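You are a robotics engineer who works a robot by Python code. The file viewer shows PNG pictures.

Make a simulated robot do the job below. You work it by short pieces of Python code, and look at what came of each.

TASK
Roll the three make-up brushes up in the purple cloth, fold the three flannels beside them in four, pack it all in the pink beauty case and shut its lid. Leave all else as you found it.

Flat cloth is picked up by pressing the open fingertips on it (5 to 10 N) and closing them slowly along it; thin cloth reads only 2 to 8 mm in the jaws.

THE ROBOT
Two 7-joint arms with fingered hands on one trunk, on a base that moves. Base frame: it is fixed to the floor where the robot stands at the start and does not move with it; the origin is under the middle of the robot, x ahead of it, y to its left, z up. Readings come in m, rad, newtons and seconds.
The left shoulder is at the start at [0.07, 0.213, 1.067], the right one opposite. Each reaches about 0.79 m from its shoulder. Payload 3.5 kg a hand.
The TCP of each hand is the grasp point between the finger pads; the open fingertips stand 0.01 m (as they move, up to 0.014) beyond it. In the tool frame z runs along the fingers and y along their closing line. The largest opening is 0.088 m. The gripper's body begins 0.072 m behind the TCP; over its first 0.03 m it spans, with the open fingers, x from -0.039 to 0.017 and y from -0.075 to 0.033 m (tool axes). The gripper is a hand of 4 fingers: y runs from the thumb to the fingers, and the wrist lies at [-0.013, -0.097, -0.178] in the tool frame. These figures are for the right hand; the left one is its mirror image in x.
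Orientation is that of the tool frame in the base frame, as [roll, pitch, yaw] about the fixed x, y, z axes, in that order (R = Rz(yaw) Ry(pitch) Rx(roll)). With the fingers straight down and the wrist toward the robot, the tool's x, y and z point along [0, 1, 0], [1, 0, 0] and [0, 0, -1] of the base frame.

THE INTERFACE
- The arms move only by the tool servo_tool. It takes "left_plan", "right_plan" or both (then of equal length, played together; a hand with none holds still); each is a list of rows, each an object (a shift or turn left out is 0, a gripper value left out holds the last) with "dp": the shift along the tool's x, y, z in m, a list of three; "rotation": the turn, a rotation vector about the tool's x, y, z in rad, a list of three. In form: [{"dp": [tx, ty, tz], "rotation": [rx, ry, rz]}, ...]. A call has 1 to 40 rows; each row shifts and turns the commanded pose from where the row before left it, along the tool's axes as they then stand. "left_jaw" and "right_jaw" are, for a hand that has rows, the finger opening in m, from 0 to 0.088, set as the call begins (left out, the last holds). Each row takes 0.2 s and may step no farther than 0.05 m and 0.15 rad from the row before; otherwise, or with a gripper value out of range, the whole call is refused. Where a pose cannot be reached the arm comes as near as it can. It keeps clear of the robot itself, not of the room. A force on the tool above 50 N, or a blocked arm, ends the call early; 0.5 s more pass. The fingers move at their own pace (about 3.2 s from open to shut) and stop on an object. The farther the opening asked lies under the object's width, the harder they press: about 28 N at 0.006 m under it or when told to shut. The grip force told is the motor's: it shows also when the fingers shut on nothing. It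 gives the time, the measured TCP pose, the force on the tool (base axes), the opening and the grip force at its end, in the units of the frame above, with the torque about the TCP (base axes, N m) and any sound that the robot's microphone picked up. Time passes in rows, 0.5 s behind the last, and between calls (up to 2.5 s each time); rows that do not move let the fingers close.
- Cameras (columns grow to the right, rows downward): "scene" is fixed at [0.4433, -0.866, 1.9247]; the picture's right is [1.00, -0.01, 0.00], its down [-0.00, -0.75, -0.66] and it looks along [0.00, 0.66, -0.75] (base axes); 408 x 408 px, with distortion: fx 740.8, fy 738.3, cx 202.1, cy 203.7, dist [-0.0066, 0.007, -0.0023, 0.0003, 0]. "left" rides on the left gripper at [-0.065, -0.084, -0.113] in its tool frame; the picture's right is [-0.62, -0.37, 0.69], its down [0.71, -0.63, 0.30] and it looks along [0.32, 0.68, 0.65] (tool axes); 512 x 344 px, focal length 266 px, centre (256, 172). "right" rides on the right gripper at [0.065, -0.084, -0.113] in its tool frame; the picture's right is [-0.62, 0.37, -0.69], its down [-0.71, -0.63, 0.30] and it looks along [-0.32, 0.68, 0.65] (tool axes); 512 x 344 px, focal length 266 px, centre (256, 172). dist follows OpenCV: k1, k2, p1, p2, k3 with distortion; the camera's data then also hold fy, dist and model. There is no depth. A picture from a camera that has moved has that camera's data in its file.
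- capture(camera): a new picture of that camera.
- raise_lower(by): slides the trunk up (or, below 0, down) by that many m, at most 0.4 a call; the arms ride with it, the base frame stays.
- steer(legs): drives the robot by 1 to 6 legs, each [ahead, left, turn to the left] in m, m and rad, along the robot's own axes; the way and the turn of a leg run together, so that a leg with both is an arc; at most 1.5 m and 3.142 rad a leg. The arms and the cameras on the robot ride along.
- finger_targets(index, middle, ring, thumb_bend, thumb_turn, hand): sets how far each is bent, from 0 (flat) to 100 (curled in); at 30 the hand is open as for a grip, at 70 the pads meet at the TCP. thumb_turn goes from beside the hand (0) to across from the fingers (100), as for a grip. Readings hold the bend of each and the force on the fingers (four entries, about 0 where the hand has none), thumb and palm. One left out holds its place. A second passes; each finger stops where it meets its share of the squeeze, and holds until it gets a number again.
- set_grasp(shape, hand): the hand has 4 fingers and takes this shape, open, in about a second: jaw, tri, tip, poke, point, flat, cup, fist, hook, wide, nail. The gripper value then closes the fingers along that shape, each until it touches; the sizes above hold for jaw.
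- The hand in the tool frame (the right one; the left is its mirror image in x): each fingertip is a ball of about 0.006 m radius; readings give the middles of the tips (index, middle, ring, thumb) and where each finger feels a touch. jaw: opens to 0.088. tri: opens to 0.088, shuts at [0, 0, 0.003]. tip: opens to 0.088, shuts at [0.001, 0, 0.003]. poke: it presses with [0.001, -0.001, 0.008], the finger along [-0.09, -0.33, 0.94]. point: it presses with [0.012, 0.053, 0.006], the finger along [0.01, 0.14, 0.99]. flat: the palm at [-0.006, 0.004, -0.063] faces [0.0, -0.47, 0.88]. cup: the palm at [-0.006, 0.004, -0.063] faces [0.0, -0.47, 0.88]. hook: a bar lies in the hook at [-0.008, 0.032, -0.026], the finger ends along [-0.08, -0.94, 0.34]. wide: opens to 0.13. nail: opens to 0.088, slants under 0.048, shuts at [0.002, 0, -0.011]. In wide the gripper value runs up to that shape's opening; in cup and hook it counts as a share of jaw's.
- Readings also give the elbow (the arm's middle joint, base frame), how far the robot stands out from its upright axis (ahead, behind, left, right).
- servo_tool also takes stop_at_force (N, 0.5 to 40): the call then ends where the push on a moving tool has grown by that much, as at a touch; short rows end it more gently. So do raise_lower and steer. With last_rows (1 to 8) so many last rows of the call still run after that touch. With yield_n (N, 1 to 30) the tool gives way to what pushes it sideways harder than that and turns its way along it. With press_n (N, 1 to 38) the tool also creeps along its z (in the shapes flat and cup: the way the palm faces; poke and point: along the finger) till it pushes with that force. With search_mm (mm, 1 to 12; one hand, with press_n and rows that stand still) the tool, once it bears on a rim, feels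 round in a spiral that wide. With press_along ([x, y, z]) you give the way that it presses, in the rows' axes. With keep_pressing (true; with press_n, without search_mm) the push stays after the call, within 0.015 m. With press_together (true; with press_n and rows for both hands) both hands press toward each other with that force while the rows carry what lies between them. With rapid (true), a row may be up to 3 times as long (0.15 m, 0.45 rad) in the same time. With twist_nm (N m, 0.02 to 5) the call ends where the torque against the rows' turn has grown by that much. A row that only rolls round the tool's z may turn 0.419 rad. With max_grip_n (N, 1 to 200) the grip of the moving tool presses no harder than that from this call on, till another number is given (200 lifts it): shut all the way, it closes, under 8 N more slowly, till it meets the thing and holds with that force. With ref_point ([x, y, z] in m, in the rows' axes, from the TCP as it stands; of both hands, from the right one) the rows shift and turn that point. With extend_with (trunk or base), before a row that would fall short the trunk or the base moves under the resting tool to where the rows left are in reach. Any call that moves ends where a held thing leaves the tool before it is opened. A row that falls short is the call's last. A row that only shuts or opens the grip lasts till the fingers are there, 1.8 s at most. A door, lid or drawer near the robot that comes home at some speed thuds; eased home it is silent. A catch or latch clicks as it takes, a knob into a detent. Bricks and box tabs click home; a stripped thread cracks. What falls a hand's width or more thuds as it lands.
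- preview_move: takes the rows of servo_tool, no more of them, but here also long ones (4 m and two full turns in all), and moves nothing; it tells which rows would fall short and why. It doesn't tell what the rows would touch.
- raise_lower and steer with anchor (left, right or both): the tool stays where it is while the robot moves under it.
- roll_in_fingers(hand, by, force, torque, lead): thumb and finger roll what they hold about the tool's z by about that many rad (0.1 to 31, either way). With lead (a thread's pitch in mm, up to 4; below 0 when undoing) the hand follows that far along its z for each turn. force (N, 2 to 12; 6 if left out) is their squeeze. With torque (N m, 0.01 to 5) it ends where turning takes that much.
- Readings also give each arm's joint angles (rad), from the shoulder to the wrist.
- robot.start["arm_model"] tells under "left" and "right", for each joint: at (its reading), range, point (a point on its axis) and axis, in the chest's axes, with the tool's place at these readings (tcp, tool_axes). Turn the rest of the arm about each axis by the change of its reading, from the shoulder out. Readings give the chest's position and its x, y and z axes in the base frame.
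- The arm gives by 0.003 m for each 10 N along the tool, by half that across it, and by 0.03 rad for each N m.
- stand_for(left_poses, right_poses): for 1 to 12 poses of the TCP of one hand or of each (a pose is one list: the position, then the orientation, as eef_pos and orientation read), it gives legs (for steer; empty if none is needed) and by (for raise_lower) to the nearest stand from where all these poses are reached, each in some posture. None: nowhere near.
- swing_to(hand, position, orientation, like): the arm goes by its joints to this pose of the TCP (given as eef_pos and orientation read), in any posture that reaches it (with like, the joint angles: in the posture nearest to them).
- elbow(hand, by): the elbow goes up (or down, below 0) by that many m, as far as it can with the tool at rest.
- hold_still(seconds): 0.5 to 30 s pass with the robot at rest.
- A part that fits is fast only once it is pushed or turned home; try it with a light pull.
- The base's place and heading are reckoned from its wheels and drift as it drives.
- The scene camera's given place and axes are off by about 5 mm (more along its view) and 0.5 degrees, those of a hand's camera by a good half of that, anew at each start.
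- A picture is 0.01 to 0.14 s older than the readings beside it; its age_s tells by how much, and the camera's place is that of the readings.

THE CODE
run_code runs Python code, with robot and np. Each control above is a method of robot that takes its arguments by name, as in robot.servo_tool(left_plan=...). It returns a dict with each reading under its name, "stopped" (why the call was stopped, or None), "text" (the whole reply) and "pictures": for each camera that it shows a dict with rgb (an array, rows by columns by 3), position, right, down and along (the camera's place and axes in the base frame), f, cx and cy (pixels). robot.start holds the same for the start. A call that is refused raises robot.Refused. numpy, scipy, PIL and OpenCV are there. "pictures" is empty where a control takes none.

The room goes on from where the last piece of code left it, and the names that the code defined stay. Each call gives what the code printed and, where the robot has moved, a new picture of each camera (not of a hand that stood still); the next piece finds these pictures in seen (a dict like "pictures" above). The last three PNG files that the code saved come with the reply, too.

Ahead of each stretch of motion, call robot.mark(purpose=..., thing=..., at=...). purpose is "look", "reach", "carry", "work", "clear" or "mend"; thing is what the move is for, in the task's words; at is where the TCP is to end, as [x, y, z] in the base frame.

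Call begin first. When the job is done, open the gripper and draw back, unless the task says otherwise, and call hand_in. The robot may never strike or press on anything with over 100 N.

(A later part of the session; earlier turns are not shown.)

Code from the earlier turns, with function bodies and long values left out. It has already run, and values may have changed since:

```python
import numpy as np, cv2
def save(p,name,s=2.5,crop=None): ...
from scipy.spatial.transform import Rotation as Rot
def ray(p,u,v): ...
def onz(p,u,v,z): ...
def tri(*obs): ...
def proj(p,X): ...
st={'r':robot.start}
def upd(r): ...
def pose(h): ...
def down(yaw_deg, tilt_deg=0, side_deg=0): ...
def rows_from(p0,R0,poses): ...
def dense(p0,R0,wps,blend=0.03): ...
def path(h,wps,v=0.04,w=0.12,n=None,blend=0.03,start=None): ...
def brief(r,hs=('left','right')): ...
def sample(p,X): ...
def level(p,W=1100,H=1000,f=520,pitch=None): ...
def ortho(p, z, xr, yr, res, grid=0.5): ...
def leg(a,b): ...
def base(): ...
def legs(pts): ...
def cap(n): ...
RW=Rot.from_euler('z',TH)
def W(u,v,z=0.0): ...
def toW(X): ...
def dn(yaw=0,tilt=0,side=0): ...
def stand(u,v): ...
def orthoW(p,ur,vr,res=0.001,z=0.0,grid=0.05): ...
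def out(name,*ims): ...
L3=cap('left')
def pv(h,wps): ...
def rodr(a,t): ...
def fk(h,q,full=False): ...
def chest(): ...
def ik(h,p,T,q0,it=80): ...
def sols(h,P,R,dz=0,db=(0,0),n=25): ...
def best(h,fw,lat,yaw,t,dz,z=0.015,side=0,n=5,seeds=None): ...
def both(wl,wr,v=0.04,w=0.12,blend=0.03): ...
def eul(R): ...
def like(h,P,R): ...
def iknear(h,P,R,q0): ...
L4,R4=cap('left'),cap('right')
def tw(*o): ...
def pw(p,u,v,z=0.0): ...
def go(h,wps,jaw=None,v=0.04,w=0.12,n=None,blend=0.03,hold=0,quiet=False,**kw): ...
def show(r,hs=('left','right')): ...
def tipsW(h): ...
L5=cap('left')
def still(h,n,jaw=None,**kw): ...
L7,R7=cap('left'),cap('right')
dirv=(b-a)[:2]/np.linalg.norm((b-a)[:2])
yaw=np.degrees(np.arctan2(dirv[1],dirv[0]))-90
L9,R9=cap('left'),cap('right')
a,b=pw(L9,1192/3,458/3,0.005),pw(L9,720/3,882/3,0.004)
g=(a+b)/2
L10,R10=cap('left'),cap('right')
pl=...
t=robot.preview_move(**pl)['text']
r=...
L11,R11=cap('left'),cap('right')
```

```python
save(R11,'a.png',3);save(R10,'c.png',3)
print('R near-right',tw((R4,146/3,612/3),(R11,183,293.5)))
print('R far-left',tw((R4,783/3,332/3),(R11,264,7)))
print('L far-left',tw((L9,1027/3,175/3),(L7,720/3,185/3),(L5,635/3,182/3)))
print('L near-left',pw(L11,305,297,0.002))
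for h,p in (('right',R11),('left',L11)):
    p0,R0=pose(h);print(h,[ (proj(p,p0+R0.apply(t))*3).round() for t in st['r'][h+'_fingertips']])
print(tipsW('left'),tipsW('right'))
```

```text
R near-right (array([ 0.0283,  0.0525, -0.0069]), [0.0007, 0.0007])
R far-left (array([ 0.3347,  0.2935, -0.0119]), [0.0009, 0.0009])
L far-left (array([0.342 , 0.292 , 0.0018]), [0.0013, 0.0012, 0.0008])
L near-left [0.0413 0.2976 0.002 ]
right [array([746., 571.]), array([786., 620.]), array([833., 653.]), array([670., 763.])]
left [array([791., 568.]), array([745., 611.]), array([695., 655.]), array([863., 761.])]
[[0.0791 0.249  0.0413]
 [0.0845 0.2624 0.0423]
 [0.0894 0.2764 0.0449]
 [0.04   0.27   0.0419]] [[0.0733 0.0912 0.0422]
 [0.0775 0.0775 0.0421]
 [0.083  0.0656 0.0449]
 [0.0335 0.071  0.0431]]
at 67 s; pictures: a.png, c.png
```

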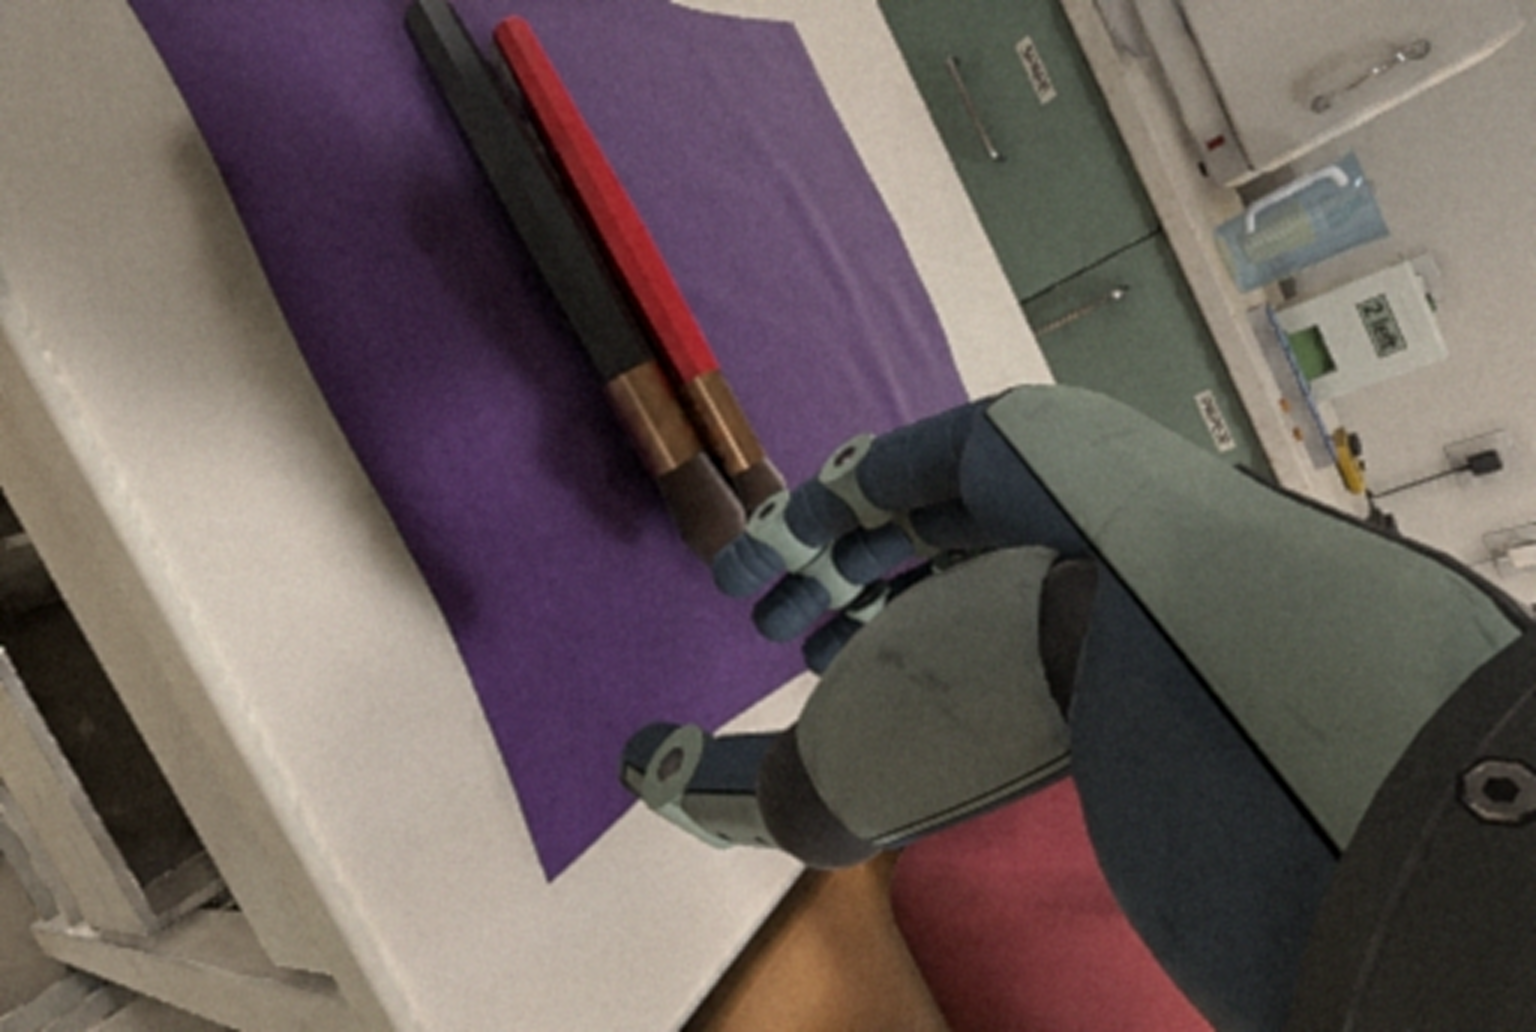

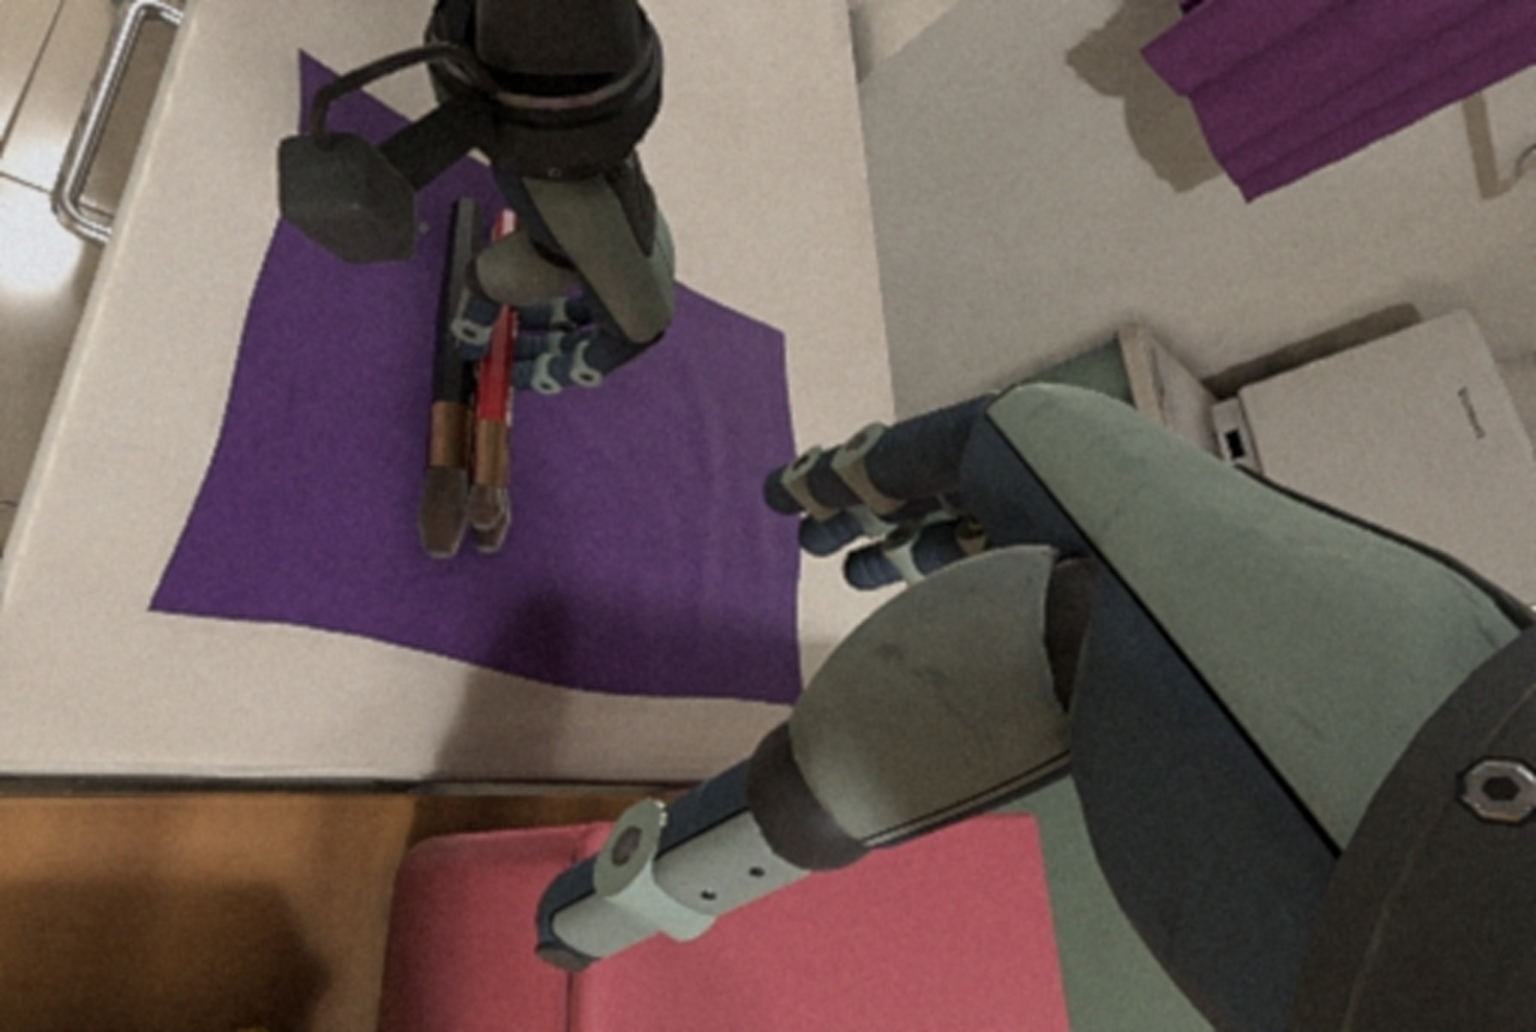

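```python
def go2(wl,wr,v=0.04,w=0.12,blend=0.03,hold=0,check=False,**kw):
    pl=both(wl,wr,v,w,blend)
    for k in pl: pl[k]=pl[k]+[{'dp':[0,0,0]}]*hold
    if check:
        t=robot.preview_move(**pl)['text']
        if 'every row' not in t: print(t); raise RuntimeError('not in reach')
    r=upd(robot.servo_tool(**pl,**kw));show(r);return r
def still2(n,**kw):
    z=[{'dp':[0,0,0]}]*n
    r=upd(robot.servo_tool(left_plan=z,right_plan=z,**kw));show(r);return r
r=go2([(W(0.068,0.262,0.013),dn(-20))],[(W(0.055,0.079,0.006),dn(20))],v=0.015)
r=still2(3,press_n=6)
print(tipsW('left'),tipsW('right'))
L12,R12=cap('left'),cap('right')
```

```text
t 68.5 stopped: None
  left [0.0677 0.2628 0.0129] F [ 0.   0.2 -0.5] gap 0.0297 grip 0.2 ff [0.0, 0.0, 0.1, 0.0, 0.0, 0.0] q [ 1.66  0.53  1.1   2.05  0.81  0.69 -0.6 ]
  right [0.0545 0.0788 0.0054] F [0.2 0.1 0. ] gap 0.0319 grip 0.2 ff [0.0, 0.1, 0.0, 0.1, 0.1, 0.1] q [ 2.14 -0.11  0.11  2.16 -0.11  0.65 -0.24]
t 69.6 stopped: None
  left [0.068  0.2614 0.0093] F [-0.  -0.2  6.3] gap 0.0311 grip 0.1 ff [0.0, 0.0, 0.1, 0.1, 0.1, 0.0] q [ 1.64  0.53  1.09  2.04  0.78  0.7  -0.62]
  right [0.0548 0.0795 0.0019] F [-0.2 -0.5  5.9] gap 0.0321 grip 0.0 ff [0.1, 0.0, 0.0, 0.1, 0.7, 0.1] q [ 2.13 -0.11  0.11  2.14 -0.11  0.65 -0.24]
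[[0.0869 0.2491 0.0061]
 [0.0919 0.2617 0.0064]
 [0.0969 0.2757 0.0089]
 [0.0475 0.2696 0.0061]] [[ 0.0739  0.0914 -0.0011]
 [ 0.078   0.0777 -0.0011]
 [ 0.0833  0.0657  0.0019]
 [ 0.0339  0.0715 -0.0001]]
at 70 s; pictures: scene, right, left
```

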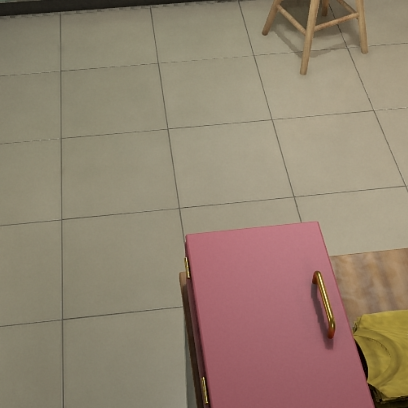

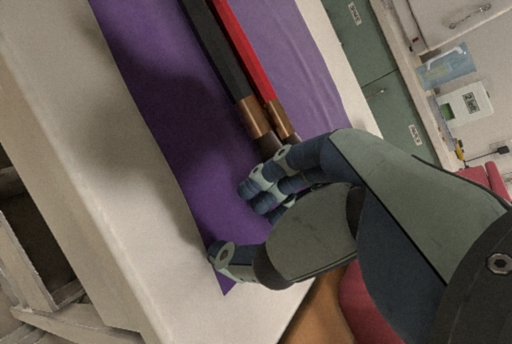

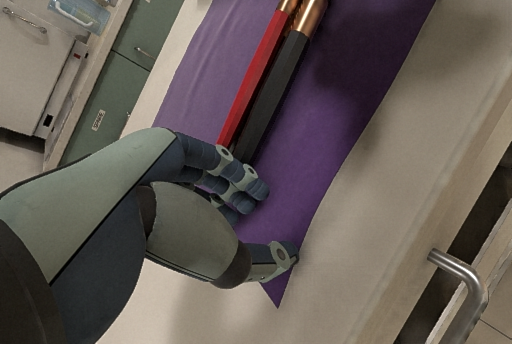

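```python
r=still2(8,press_n=6,left_jaw=0.0,right_jaw=0.0,max_grip_n=15)
print(r['left_fingertips'],r['right_fingertips'])
L13,R13=cap('left'),cap('right')
def zoom(p,crop=(120,60,420,330),s=2.8):
    im=np.array(p['rgb'])[crop[1]:crop[3],crop[0]:crop[2]];return cv2.resize(im,None,fx=s,fy=s,interpolation=cv2.INTER_CUBIC)
out('a.png',zoom(L13),zoom(R13,(92,60,392,330)))
```

```text
t 73.5 stopped: None
  left [0.0681 0.2615 0.0099] F [ 0.7 -1.8  4.5] gap 0.0 grip 15.1 ff [0.0, 0.0, 0.1, 0.0, 0.1, 0.1] q [ 1.65  0.53  1.09  2.04  0.78  0.7  -0.62]
  right [0.0559 0.0801 0.0031] F [-0.6  1.1  5.5] gap 0.0 grip 14.9 ff [0.0, 0.1, 0.0, 0.0, 0.0, 0.1] q [ 2.13 -0.11  0.11  2.14 -0.11  0.65 -0.24]
[[-0.0049, 0.0039, 0.0037], [0.0088, 0.0014, 0.0044], [0.0229, -0.0007, 0.0006], [-0.0002, -0.0054, 0.0043]] [[0.0056, 0.002, 0.0033], [-0.0093, 0.0005, 0.0037], [-0.0235, -0.0006, 0.0009], [0.0011, -0.0073, 0.0034]]
at 74 s; pictures: scene, right, left, a.png
```

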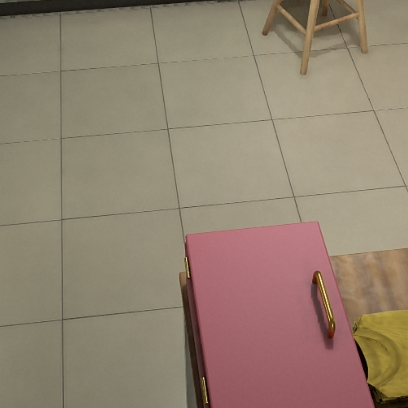

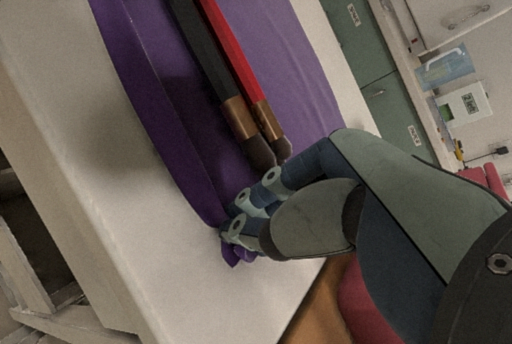

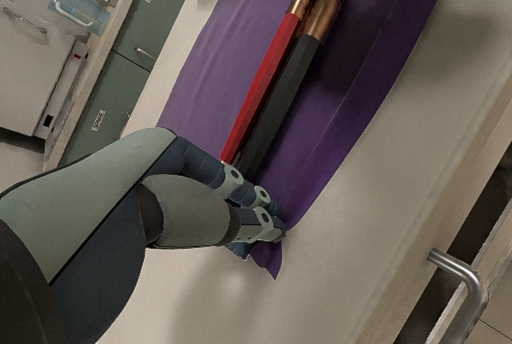

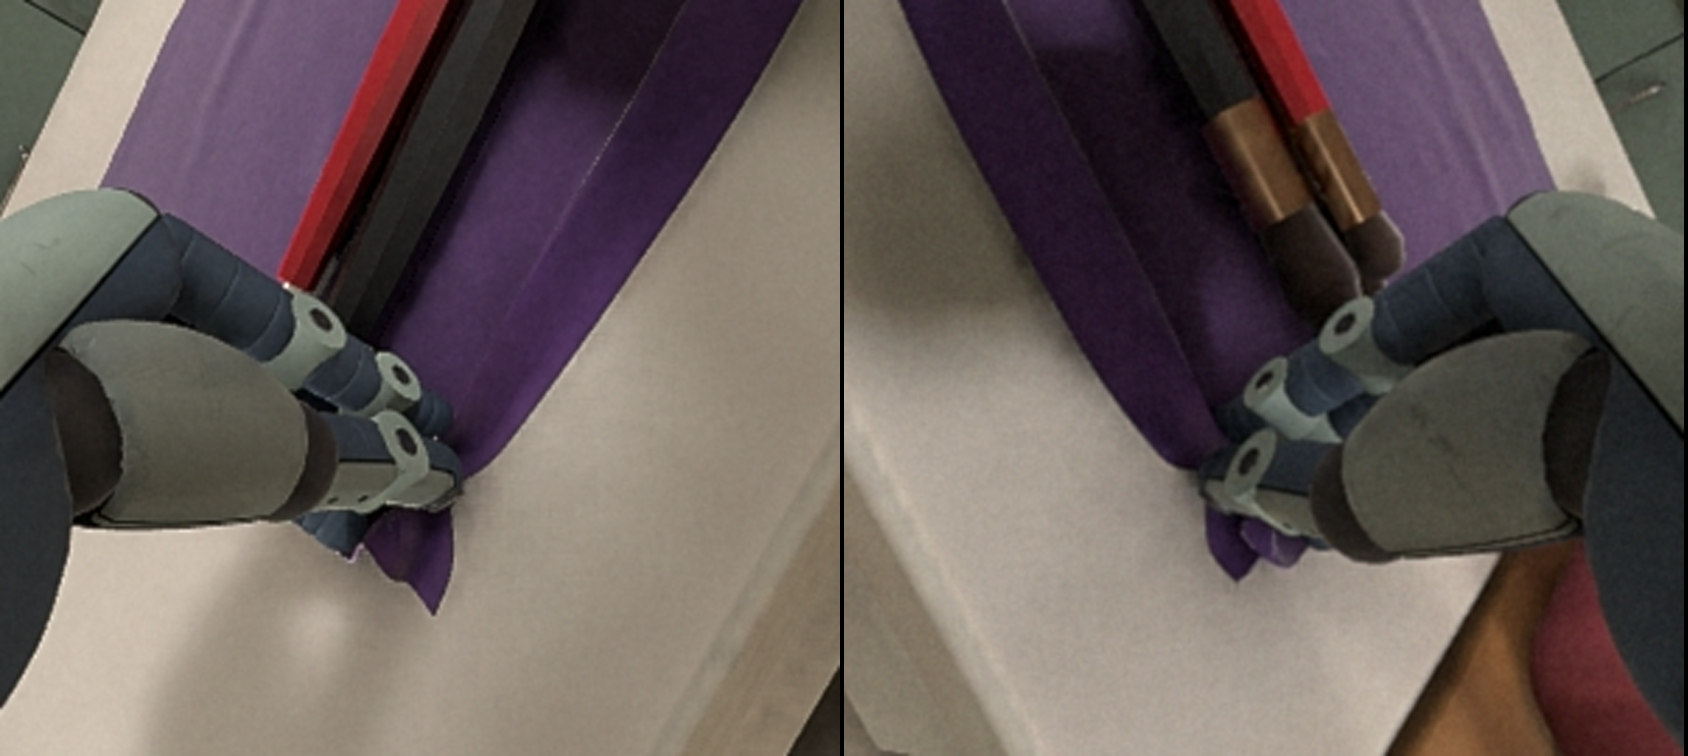

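```python
VAX=RW.apply([0,1,0]);UAX=RW.apply([1,0,0])
def rv(a): return Rot.from_rotvec(VAX*np.radians(a))   # a>0: the hand's top goes forward
RO=np.array([-0.009,0,-0.0075])
def WR(u,v,z): return W(u+RO[0],v+RO[1],z+RO[2])
robot.mark(purpose='work',thing='purple cloth',at=W(0.17,0.262,0.035).tolist())
arc=[(0.072,0.03,4),(0.10,0.048,14),(0.135,0.049,26),(0.165,0.038,36)]
r=go2([(W(u,0.262,z),rv(a)*dn(-20)) for u,z,a in arc],[(WR(u,0.08,z),rv(a)*dn(20)) for u,z,a in arc],v=0.014,w=0.07,blend=0.01,check=True)
L14,R14=cap('left'),cap('right')
out('a.png',zoom(L14,(140,0,512,344),2.4),zoom(R14,(0,0,372,344),2.4))
```

```text
t 76.9 stopped: None
  left [0.1648 0.2626 0.035 ] F [-0.  -0.9 -0.6] gap 0.0 grip 15.3 ff [0.1, 0.0, 0.1, 0.1, 0.0, 0.1] q [ 1.67  0.07  0.99  0.83  1.03 -0.59 -0.96]
  right [0.1554 0.0787 0.0274] F [-0.6  0.6 -0.1] gap 0.0 grip 14.6 ff [0.0, 0.1, 0.2, 0.0, 0.0, 0.1] q [ 1.92 -0.03  0.11  1.19 -0.15 -0.73 -0.12]
at 77 s; pictures: scene, right, left, a.png
```

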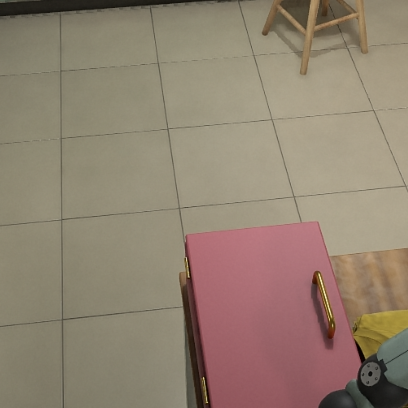

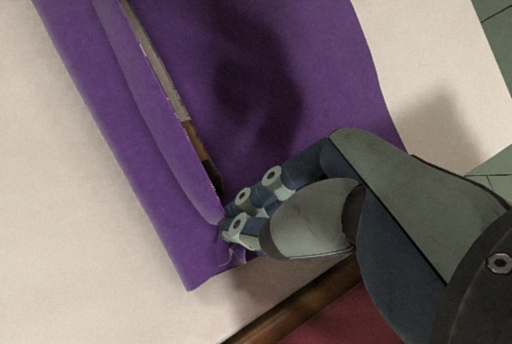

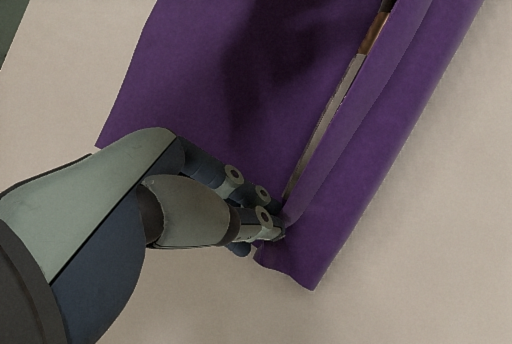

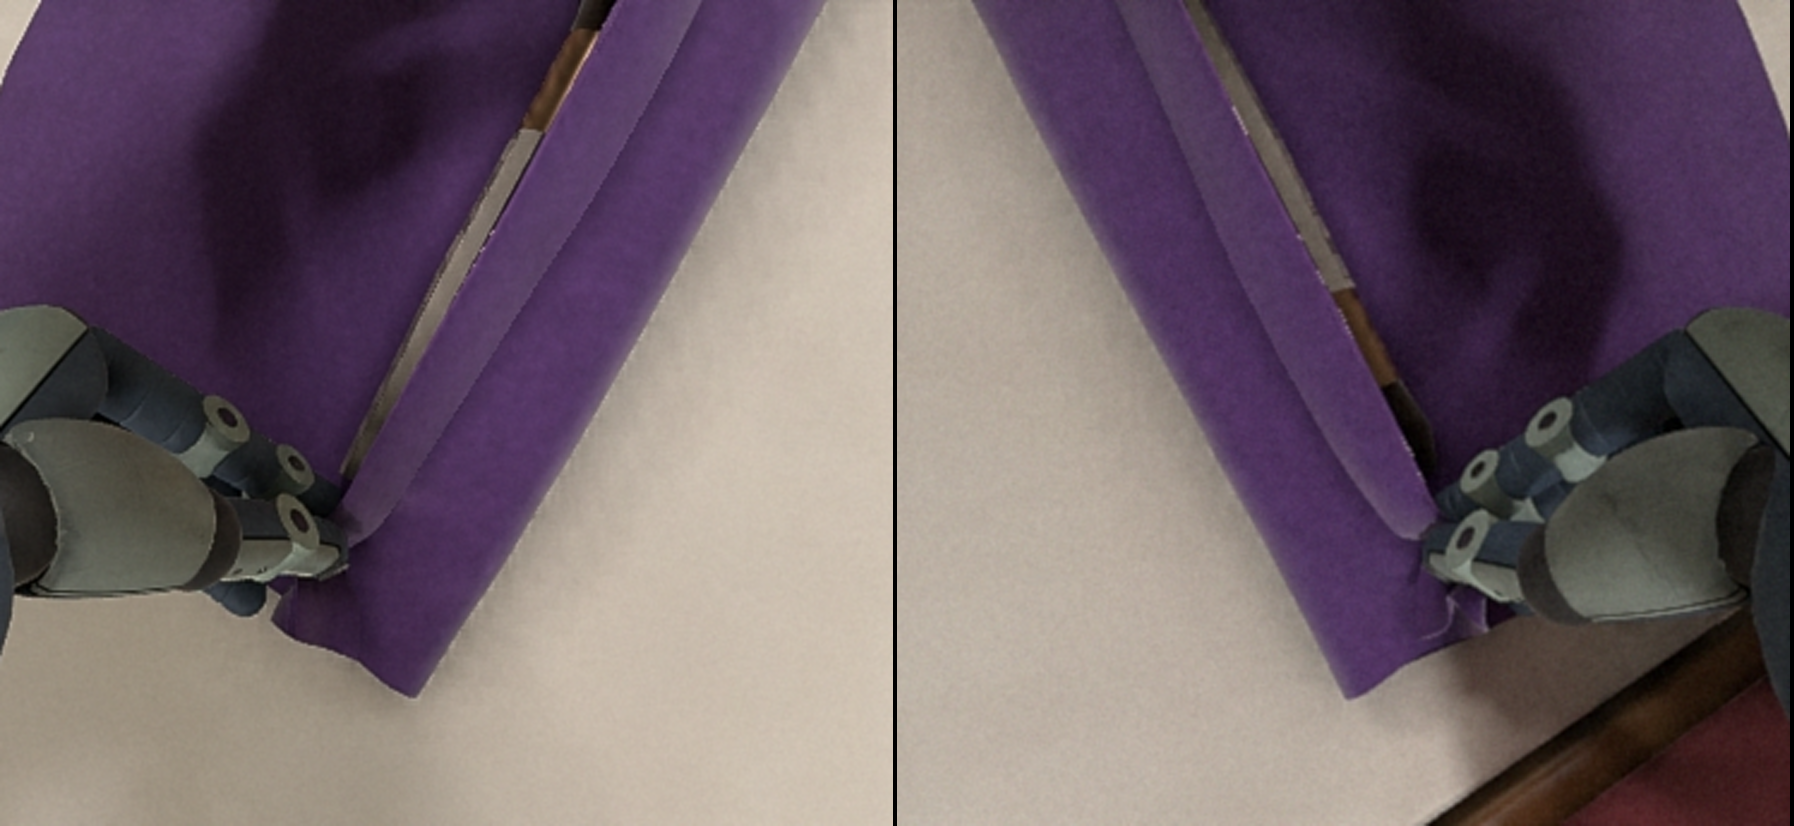

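```python
def fixR(p):
    q=dict(p);q['position']=np.array(p['position'])-RW.apply(RO);return q
print('fold',pw(L14,400,140,0.01),pw(L14,313,290,0.01),'white',pw(L14,335,105,0.008),pw(L14,360,55,0.008),'hem',pw(L14,350,95,0.04))
Rf=fixR(R14)
print('fold',pw(Rf,100,120,0.01),pw(Rf,190,290,0.01),'white',pw(Rf,185,120,0.008),'far',pw(L14,95,145,0.002))
print(tw((L14,362,54),(Rf,185,120)))
out('b.png',orthoW(L14,(0.05,0.42),(0.0,0.4),0.0005,0.008),orthoW(Rf,(0.05,0.42),(0.0,0.4),0.0005,0.008))
print(tipsW('left'),tipsW('right')-RO)
```

```text
fold [0.1196 0.1856 0.01  ] [0.1219 0.2927 0.01  ] white [0.1638 0.1813 0.008 ] [0.1644 0.1466 0.008 ] hem [0.1567 0.1824 0.04  ]
fold [0.119 0.17  0.01 ] [0.1168 0.0514 0.01  ] white [0.1642 0.1497 0.008 ] far [0.325  0.2873 0.002 ]
(array([0.1634, 0.1484, 0.0139]), [0.0003, 0.0003])
[[0.1648 0.2554 0.0305]
 [0.1657 0.2704 0.0289]
 [0.1703 0.2844 0.0304]
 [0.1581 0.2643 0.0346]] [[0.1624 0.0847 0.0322]
 [0.1652 0.0702 0.0298]
 [0.1699 0.0565 0.0298]
 [0.1582 0.0772 0.0356]]
at 77 s; pictures: b.png
```

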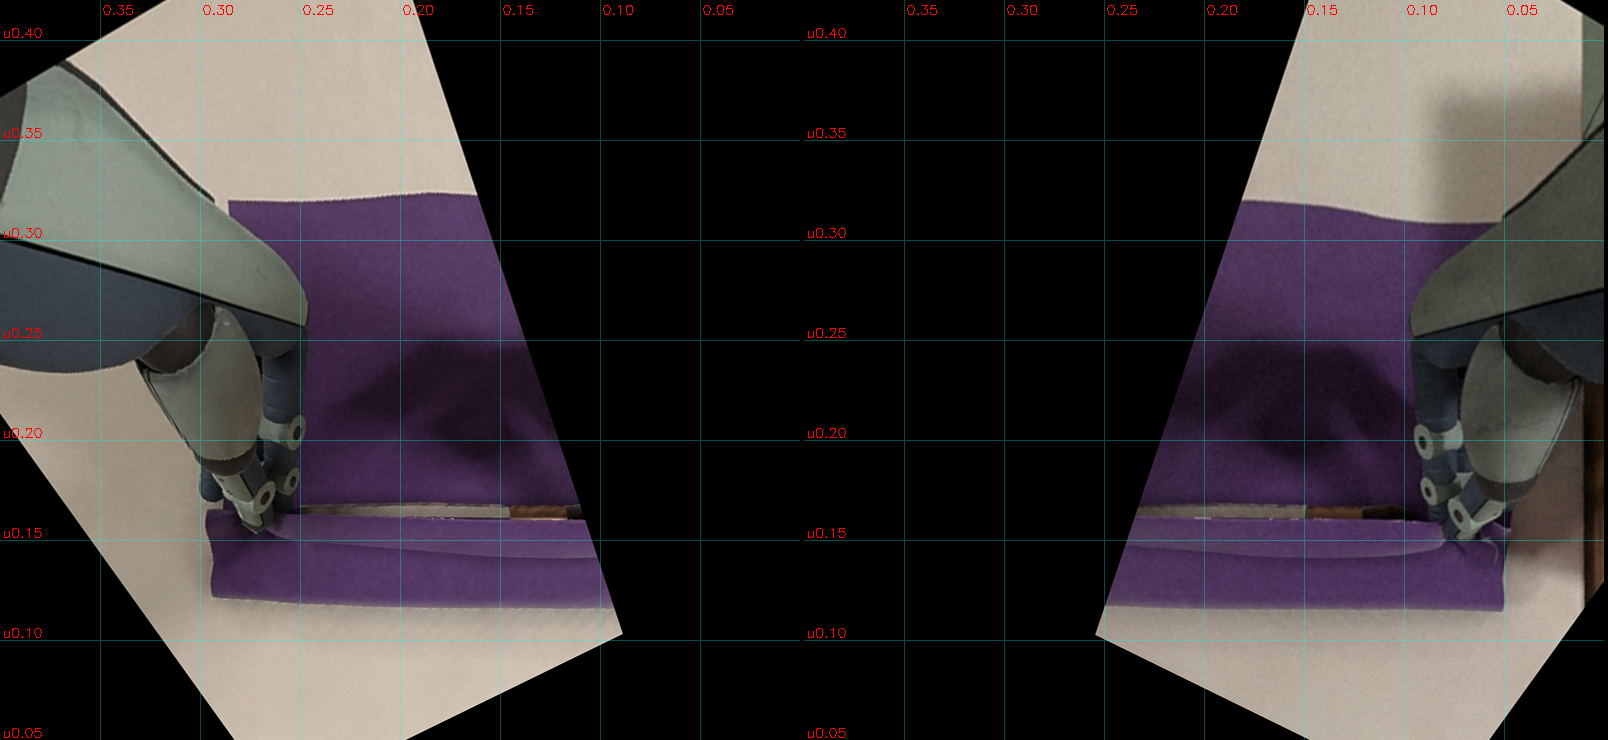

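```python
arc=[(0.187,0.031,36),(0.202,0.015,34)]
r=go2([(W(u,0.262,z),rv(a)*dn(-20)) for u,z,a in arc],[(WR(u,0.08,z),rv(a)*dn(20)) for u,z,a in arc],v=0.012,w=0.07,blend=0.008,check=True)
L15,R15=cap('left'),fixR(cap('right'))
out('a.png',zoom(L15,(140,0,512,344),2.4),zoom(R15,(0,0,372,344),2.4))
print(tipsW('left'),tipsW('right')-RO)
```

```text
t 79.2 stopped: None
  left [0.2018 0.2621 0.0144] F [ 0.  -0.7  0. ] gap 0.0 grip 14.8 ff [0.1, 0.0, 0.0, 0.0, 0.0, 0.0] q [ 1.54 -0.14  0.66  0.39  0.83 -0.92 -0.92]
  right [0.1928 0.0807 0.0078] F [-0.5  0.1 -0.1] gap 0.0 grip 14.9 ff [0.0, 0.1, 0.1, 0.0, 0.1, 0.0] q [ 1.77 -0.04  0.12  0.91 -0.14 -0.81 -0.12]
[[0.2019 0.2548 0.01  ]
 [0.2029 0.2699 0.0083]
 [0.2074 0.2838 0.0098]
 [0.1952 0.2637 0.0138]] [[0.1999 0.0866 0.0126]
 [0.2028 0.0721 0.0102]
 [0.2076 0.0584 0.0104]
 [0.1956 0.0791 0.0157]]
at 79 s; pictures: scene, right, left, a.png
```

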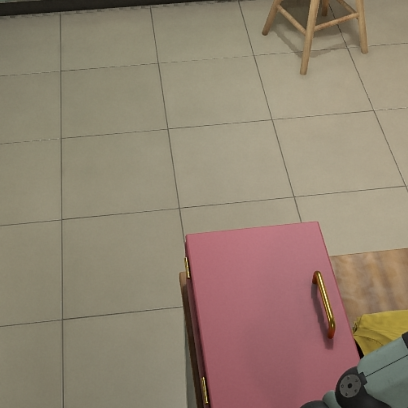

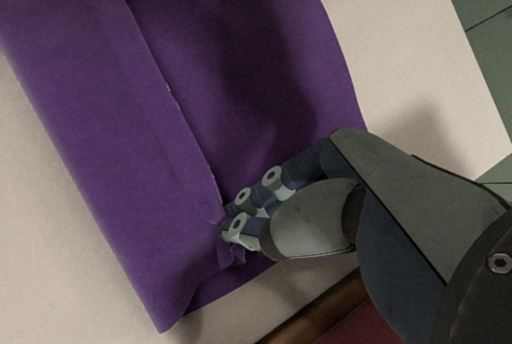

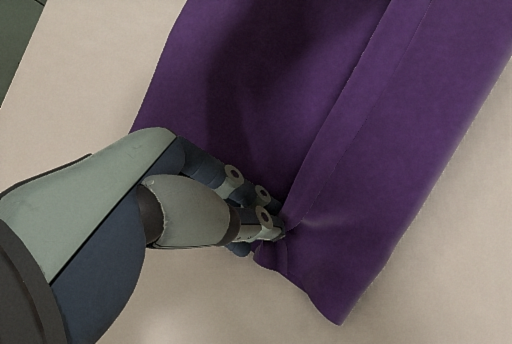

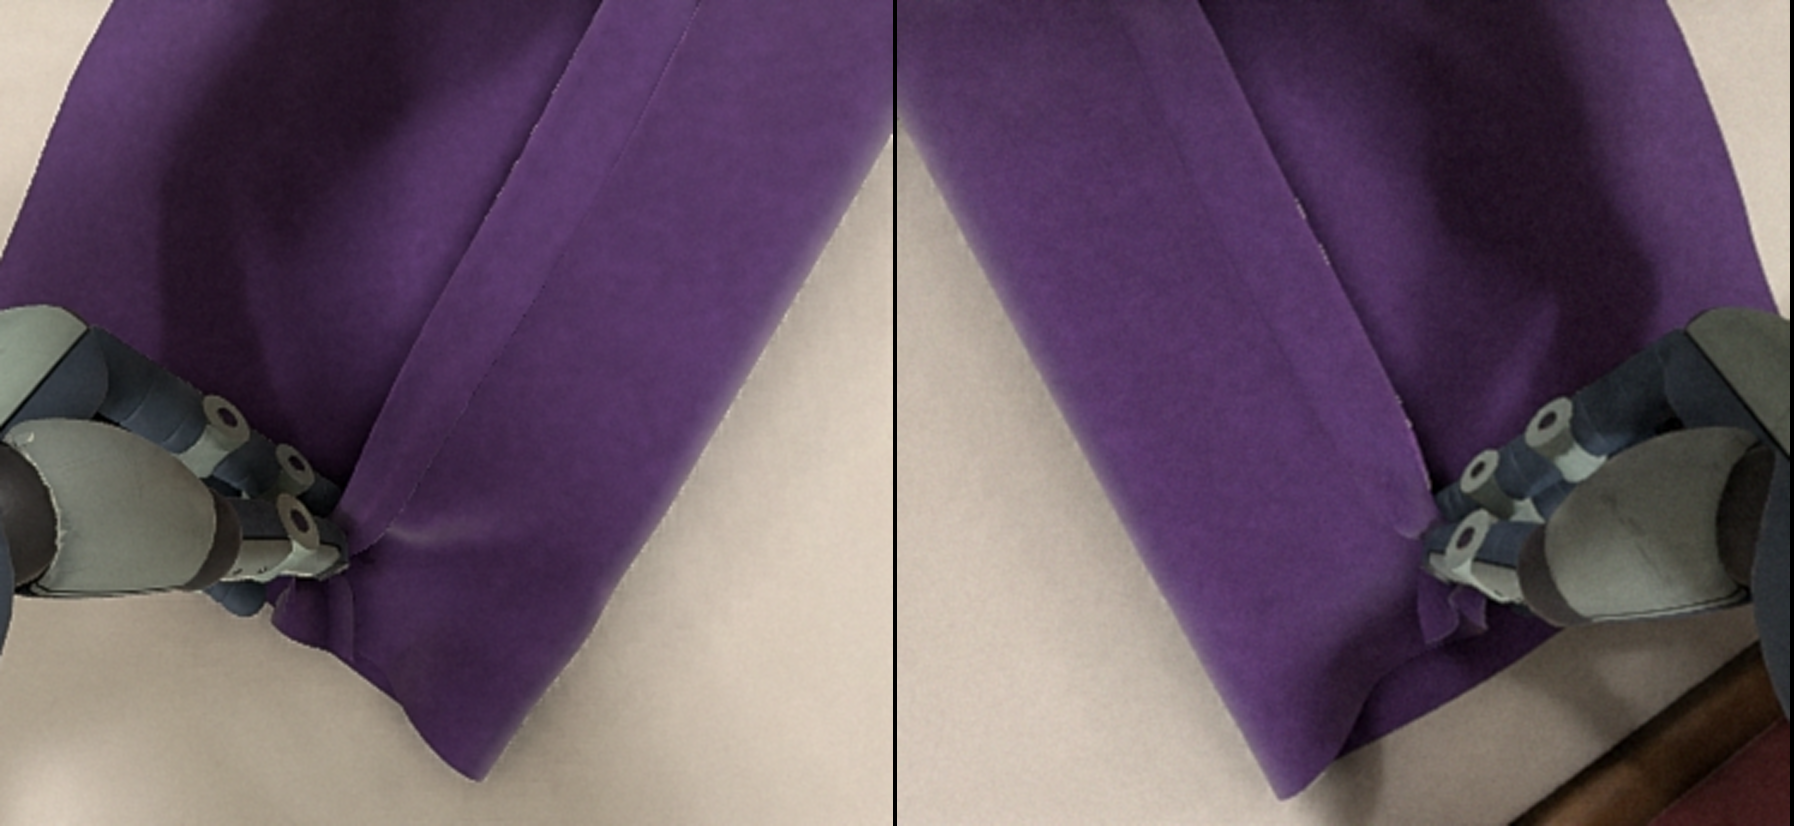

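```python
robot.mark(purpose='clear',thing='purple cloth',at=W(0.2,0.262,0.06).tolist())
r=go2([(W(0.203,0.262,0.020),rv(32)*dn(-20))],[(WR(0.203,0.08,0.020),rv(32)*dn(20))],hold=2,left_jaw=0.022,right_jaw=0.022)
robot.mark(purpose='reach',thing='purple cloth with the brushes',at=WR(0.16,0.168,0.07).tolist())
r=go2([(W(0.205,0.275,0.06),rv(22)*dn(-25)),(W(0.20,0.35,0.08),dn(-60)),(W(0.21,0.39,0.06),dn(-85))],[(WR(0.203,0.075,0.06),rv(22)*dn(20)),(WR(0.18,0.10,0.085),rv(8)*dn(10)),(WR(0.16,0.168,0.07),dn(0))],blend=0.02,check=True,right_jaw=0.075)
L16,R16=cap('left'),fixR(cap('right'))
out('a.png',zoom(L16,(140,0,512,344),2.4),zoom(R16,(0,0,372,344),2.4))
out('b.png',orthoW(L16,(0.05,0.42),(0.0,0.4),0.0005,0.004),orthoW(R16,(0.05,0.42),(0.0,0.4),0.0005,0.004))
```

```text
t 80.3 stopped: None
  left [0.2027 0.2617 0.0203] F [-0.  -0.2 -0.4] gap 0.0216 grip 0.0 ff [0.0, 0.0, 0.0, 0.0, 0.0, 0.0] q [ 1.58 -0.08  0.86  0.48  0.96 -0.73 -1.03]
  right [0.1929 0.0797 0.012 ] F [-0.  -0.2 -0.3] gap 0.0224 grip 0.1 ff [0.1, 0.0, 0.0, 0.0, 0.0, 0.0] q [ 1.81 -0.04  0.11  0.98 -0.14 -0.76 -0.13]
t 84.3 stopped: None
  left [0.2096 0.3907 0.0597] F [ 0.1  0.1 -0.7] gap 0.0213 grip 0.0 ff [0.0, 0.0, 0.0, 0.0, 0.0, 0.0] q [ 1.7   0.49  0.93  0.92  0.58 -0.92 -2.19]
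  right [0.1519 0.1683 0.0631] F [ 0.1 -0.3 -0.1] gap 0.0748 grip 0.1 ff [0.0, 0.0, 0.0, 0.1, 0.0, 0.1] q [ 2.19 -0.25  0.46  1.74  0.48  0.18  0.34]
at 84 s; pictures: scene, right, left, a.png, b.png
```

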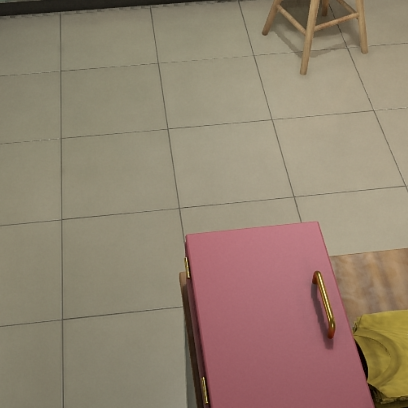

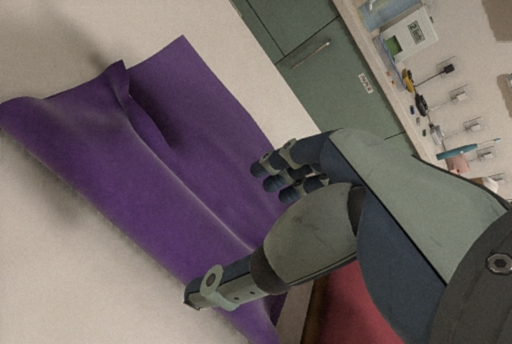

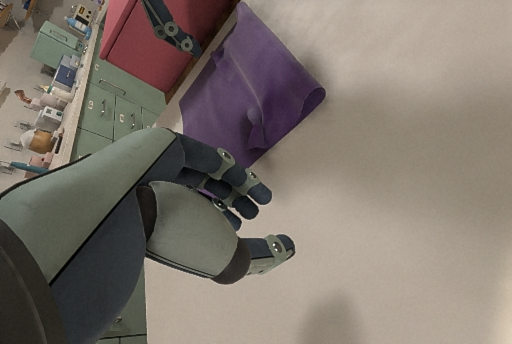

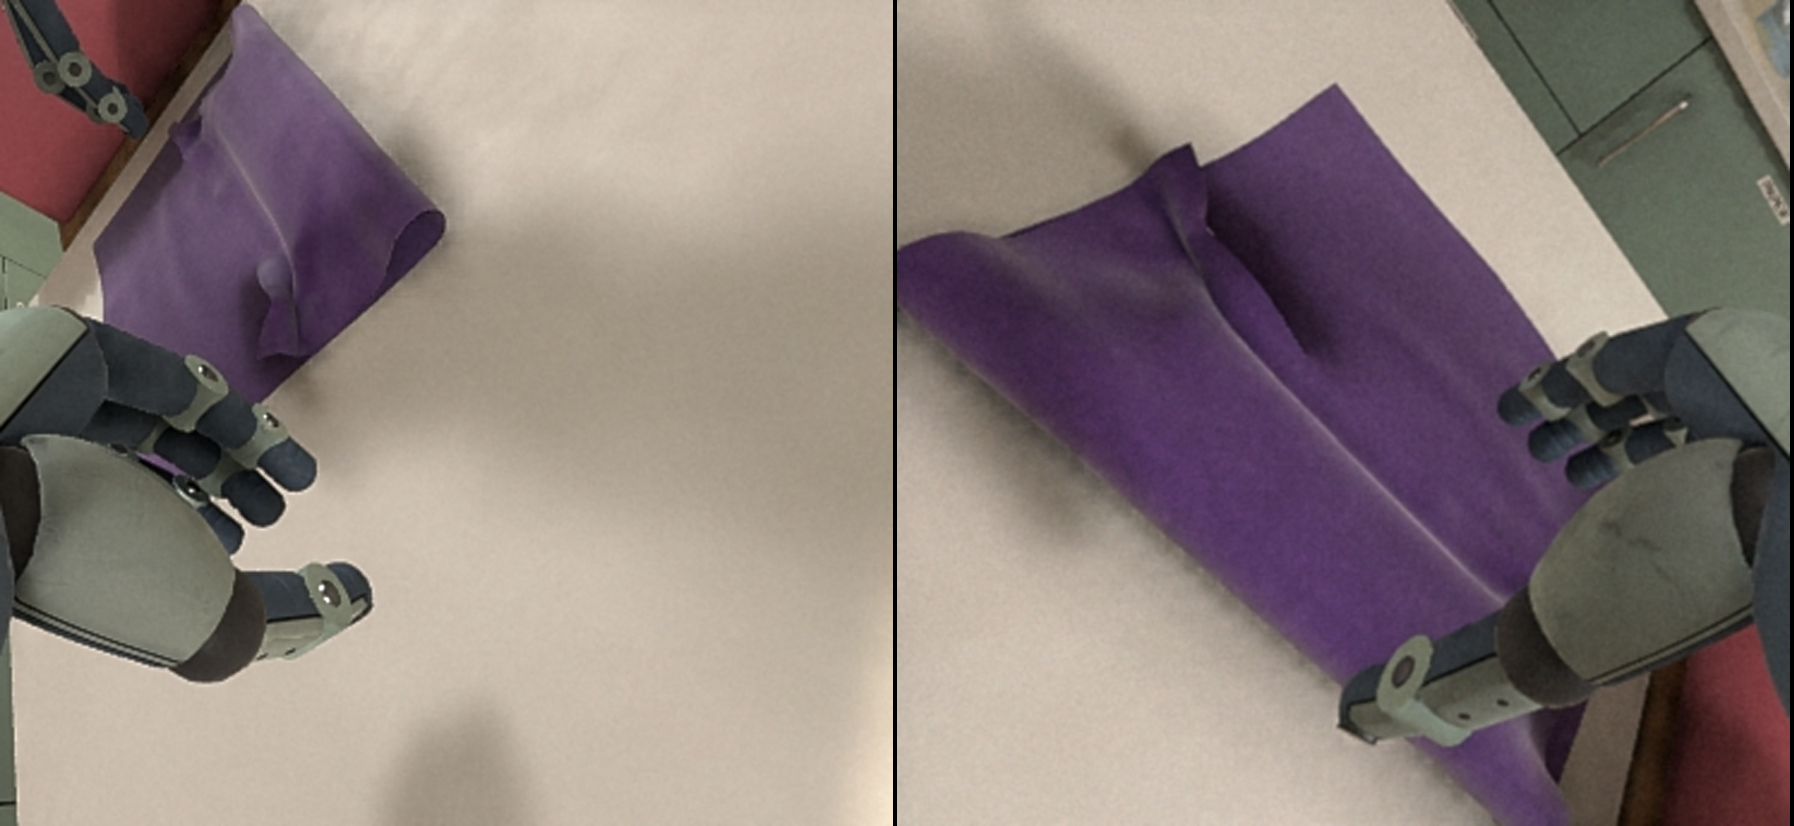

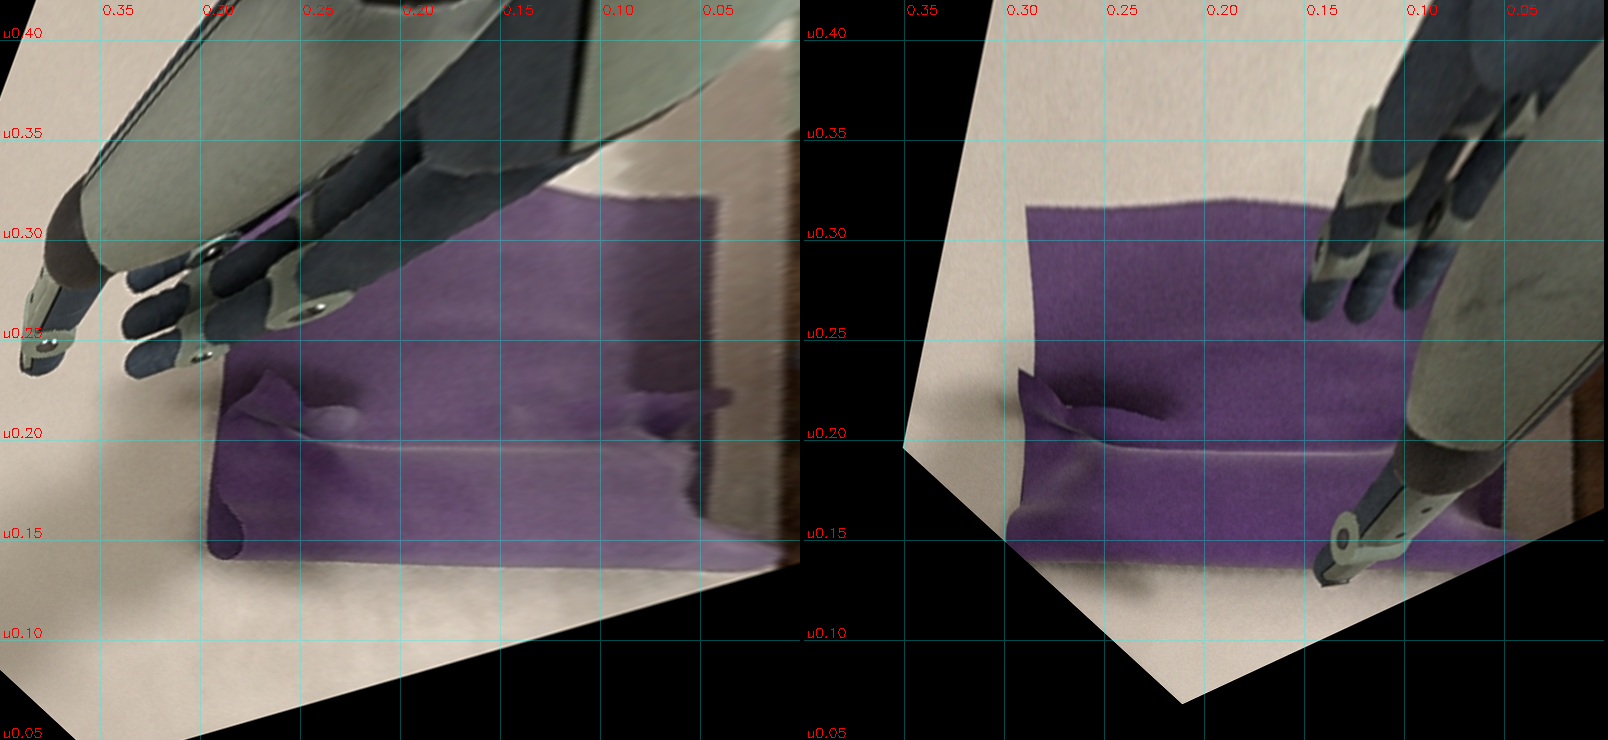

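```python
r=go('right',[(WR(0.160,0.172,0.0135),dn(0,5))],v=0.015)
print(tipsW('right')-RO)
robot.mark(purpose='work',thing='purple cloth with the brushes',at=WR(0.160,0.172,0.0135).tolist())
r=still('right',1,0.0,max_grip_n=10)
print(tipsW('right')-RO)
def look2(cl=(140,0,512,344),cr=(0,0,372,344),s=2.4):
    global Lc,Rc
    Lc,Rc=cap('left'),fixR(cap('right'))
    out('a.png',zoom(Lc,cl,s),zoom(Rc,cr,s))
look2()
```

```text
t 85.8 stopped: None
  right [0.1512 0.1719 0.0059] F [-0.  -0.2 -0.1] gap 0.0748 grip 0.1 ff [0.1, 0.1, 0.0, 0.0, 0.0, 0.1] q [ 1.95 -0.19  0.56  1.67  0.65  0.42  0.26]
[[0.203  0.1774 0.0142]
 [0.2037 0.1612 0.0128]
 [0.2036 0.1483 0.0171]
 [0.1163 0.1711 0.0071]]
t 88.7 stopped: None
  right [0.1526 0.1719 0.0096] F [ 1.6 -0.4  7.2] gap 0.0456 grip 5.6 ff [0.5, 0.1, 0.2, 0.0, 0.3, 0.0] q [ 1.96 -0.18  0.56  1.68  0.64  0.43  0.27]
[[0.1802 0.1772 0.0162]
 [0.1811 0.162  0.0151]
 [0.1763 0.1491 0.0174]
 [0.1213 0.173  0.011 ]]
at 89 s; pictures: scene, right, a.png
```

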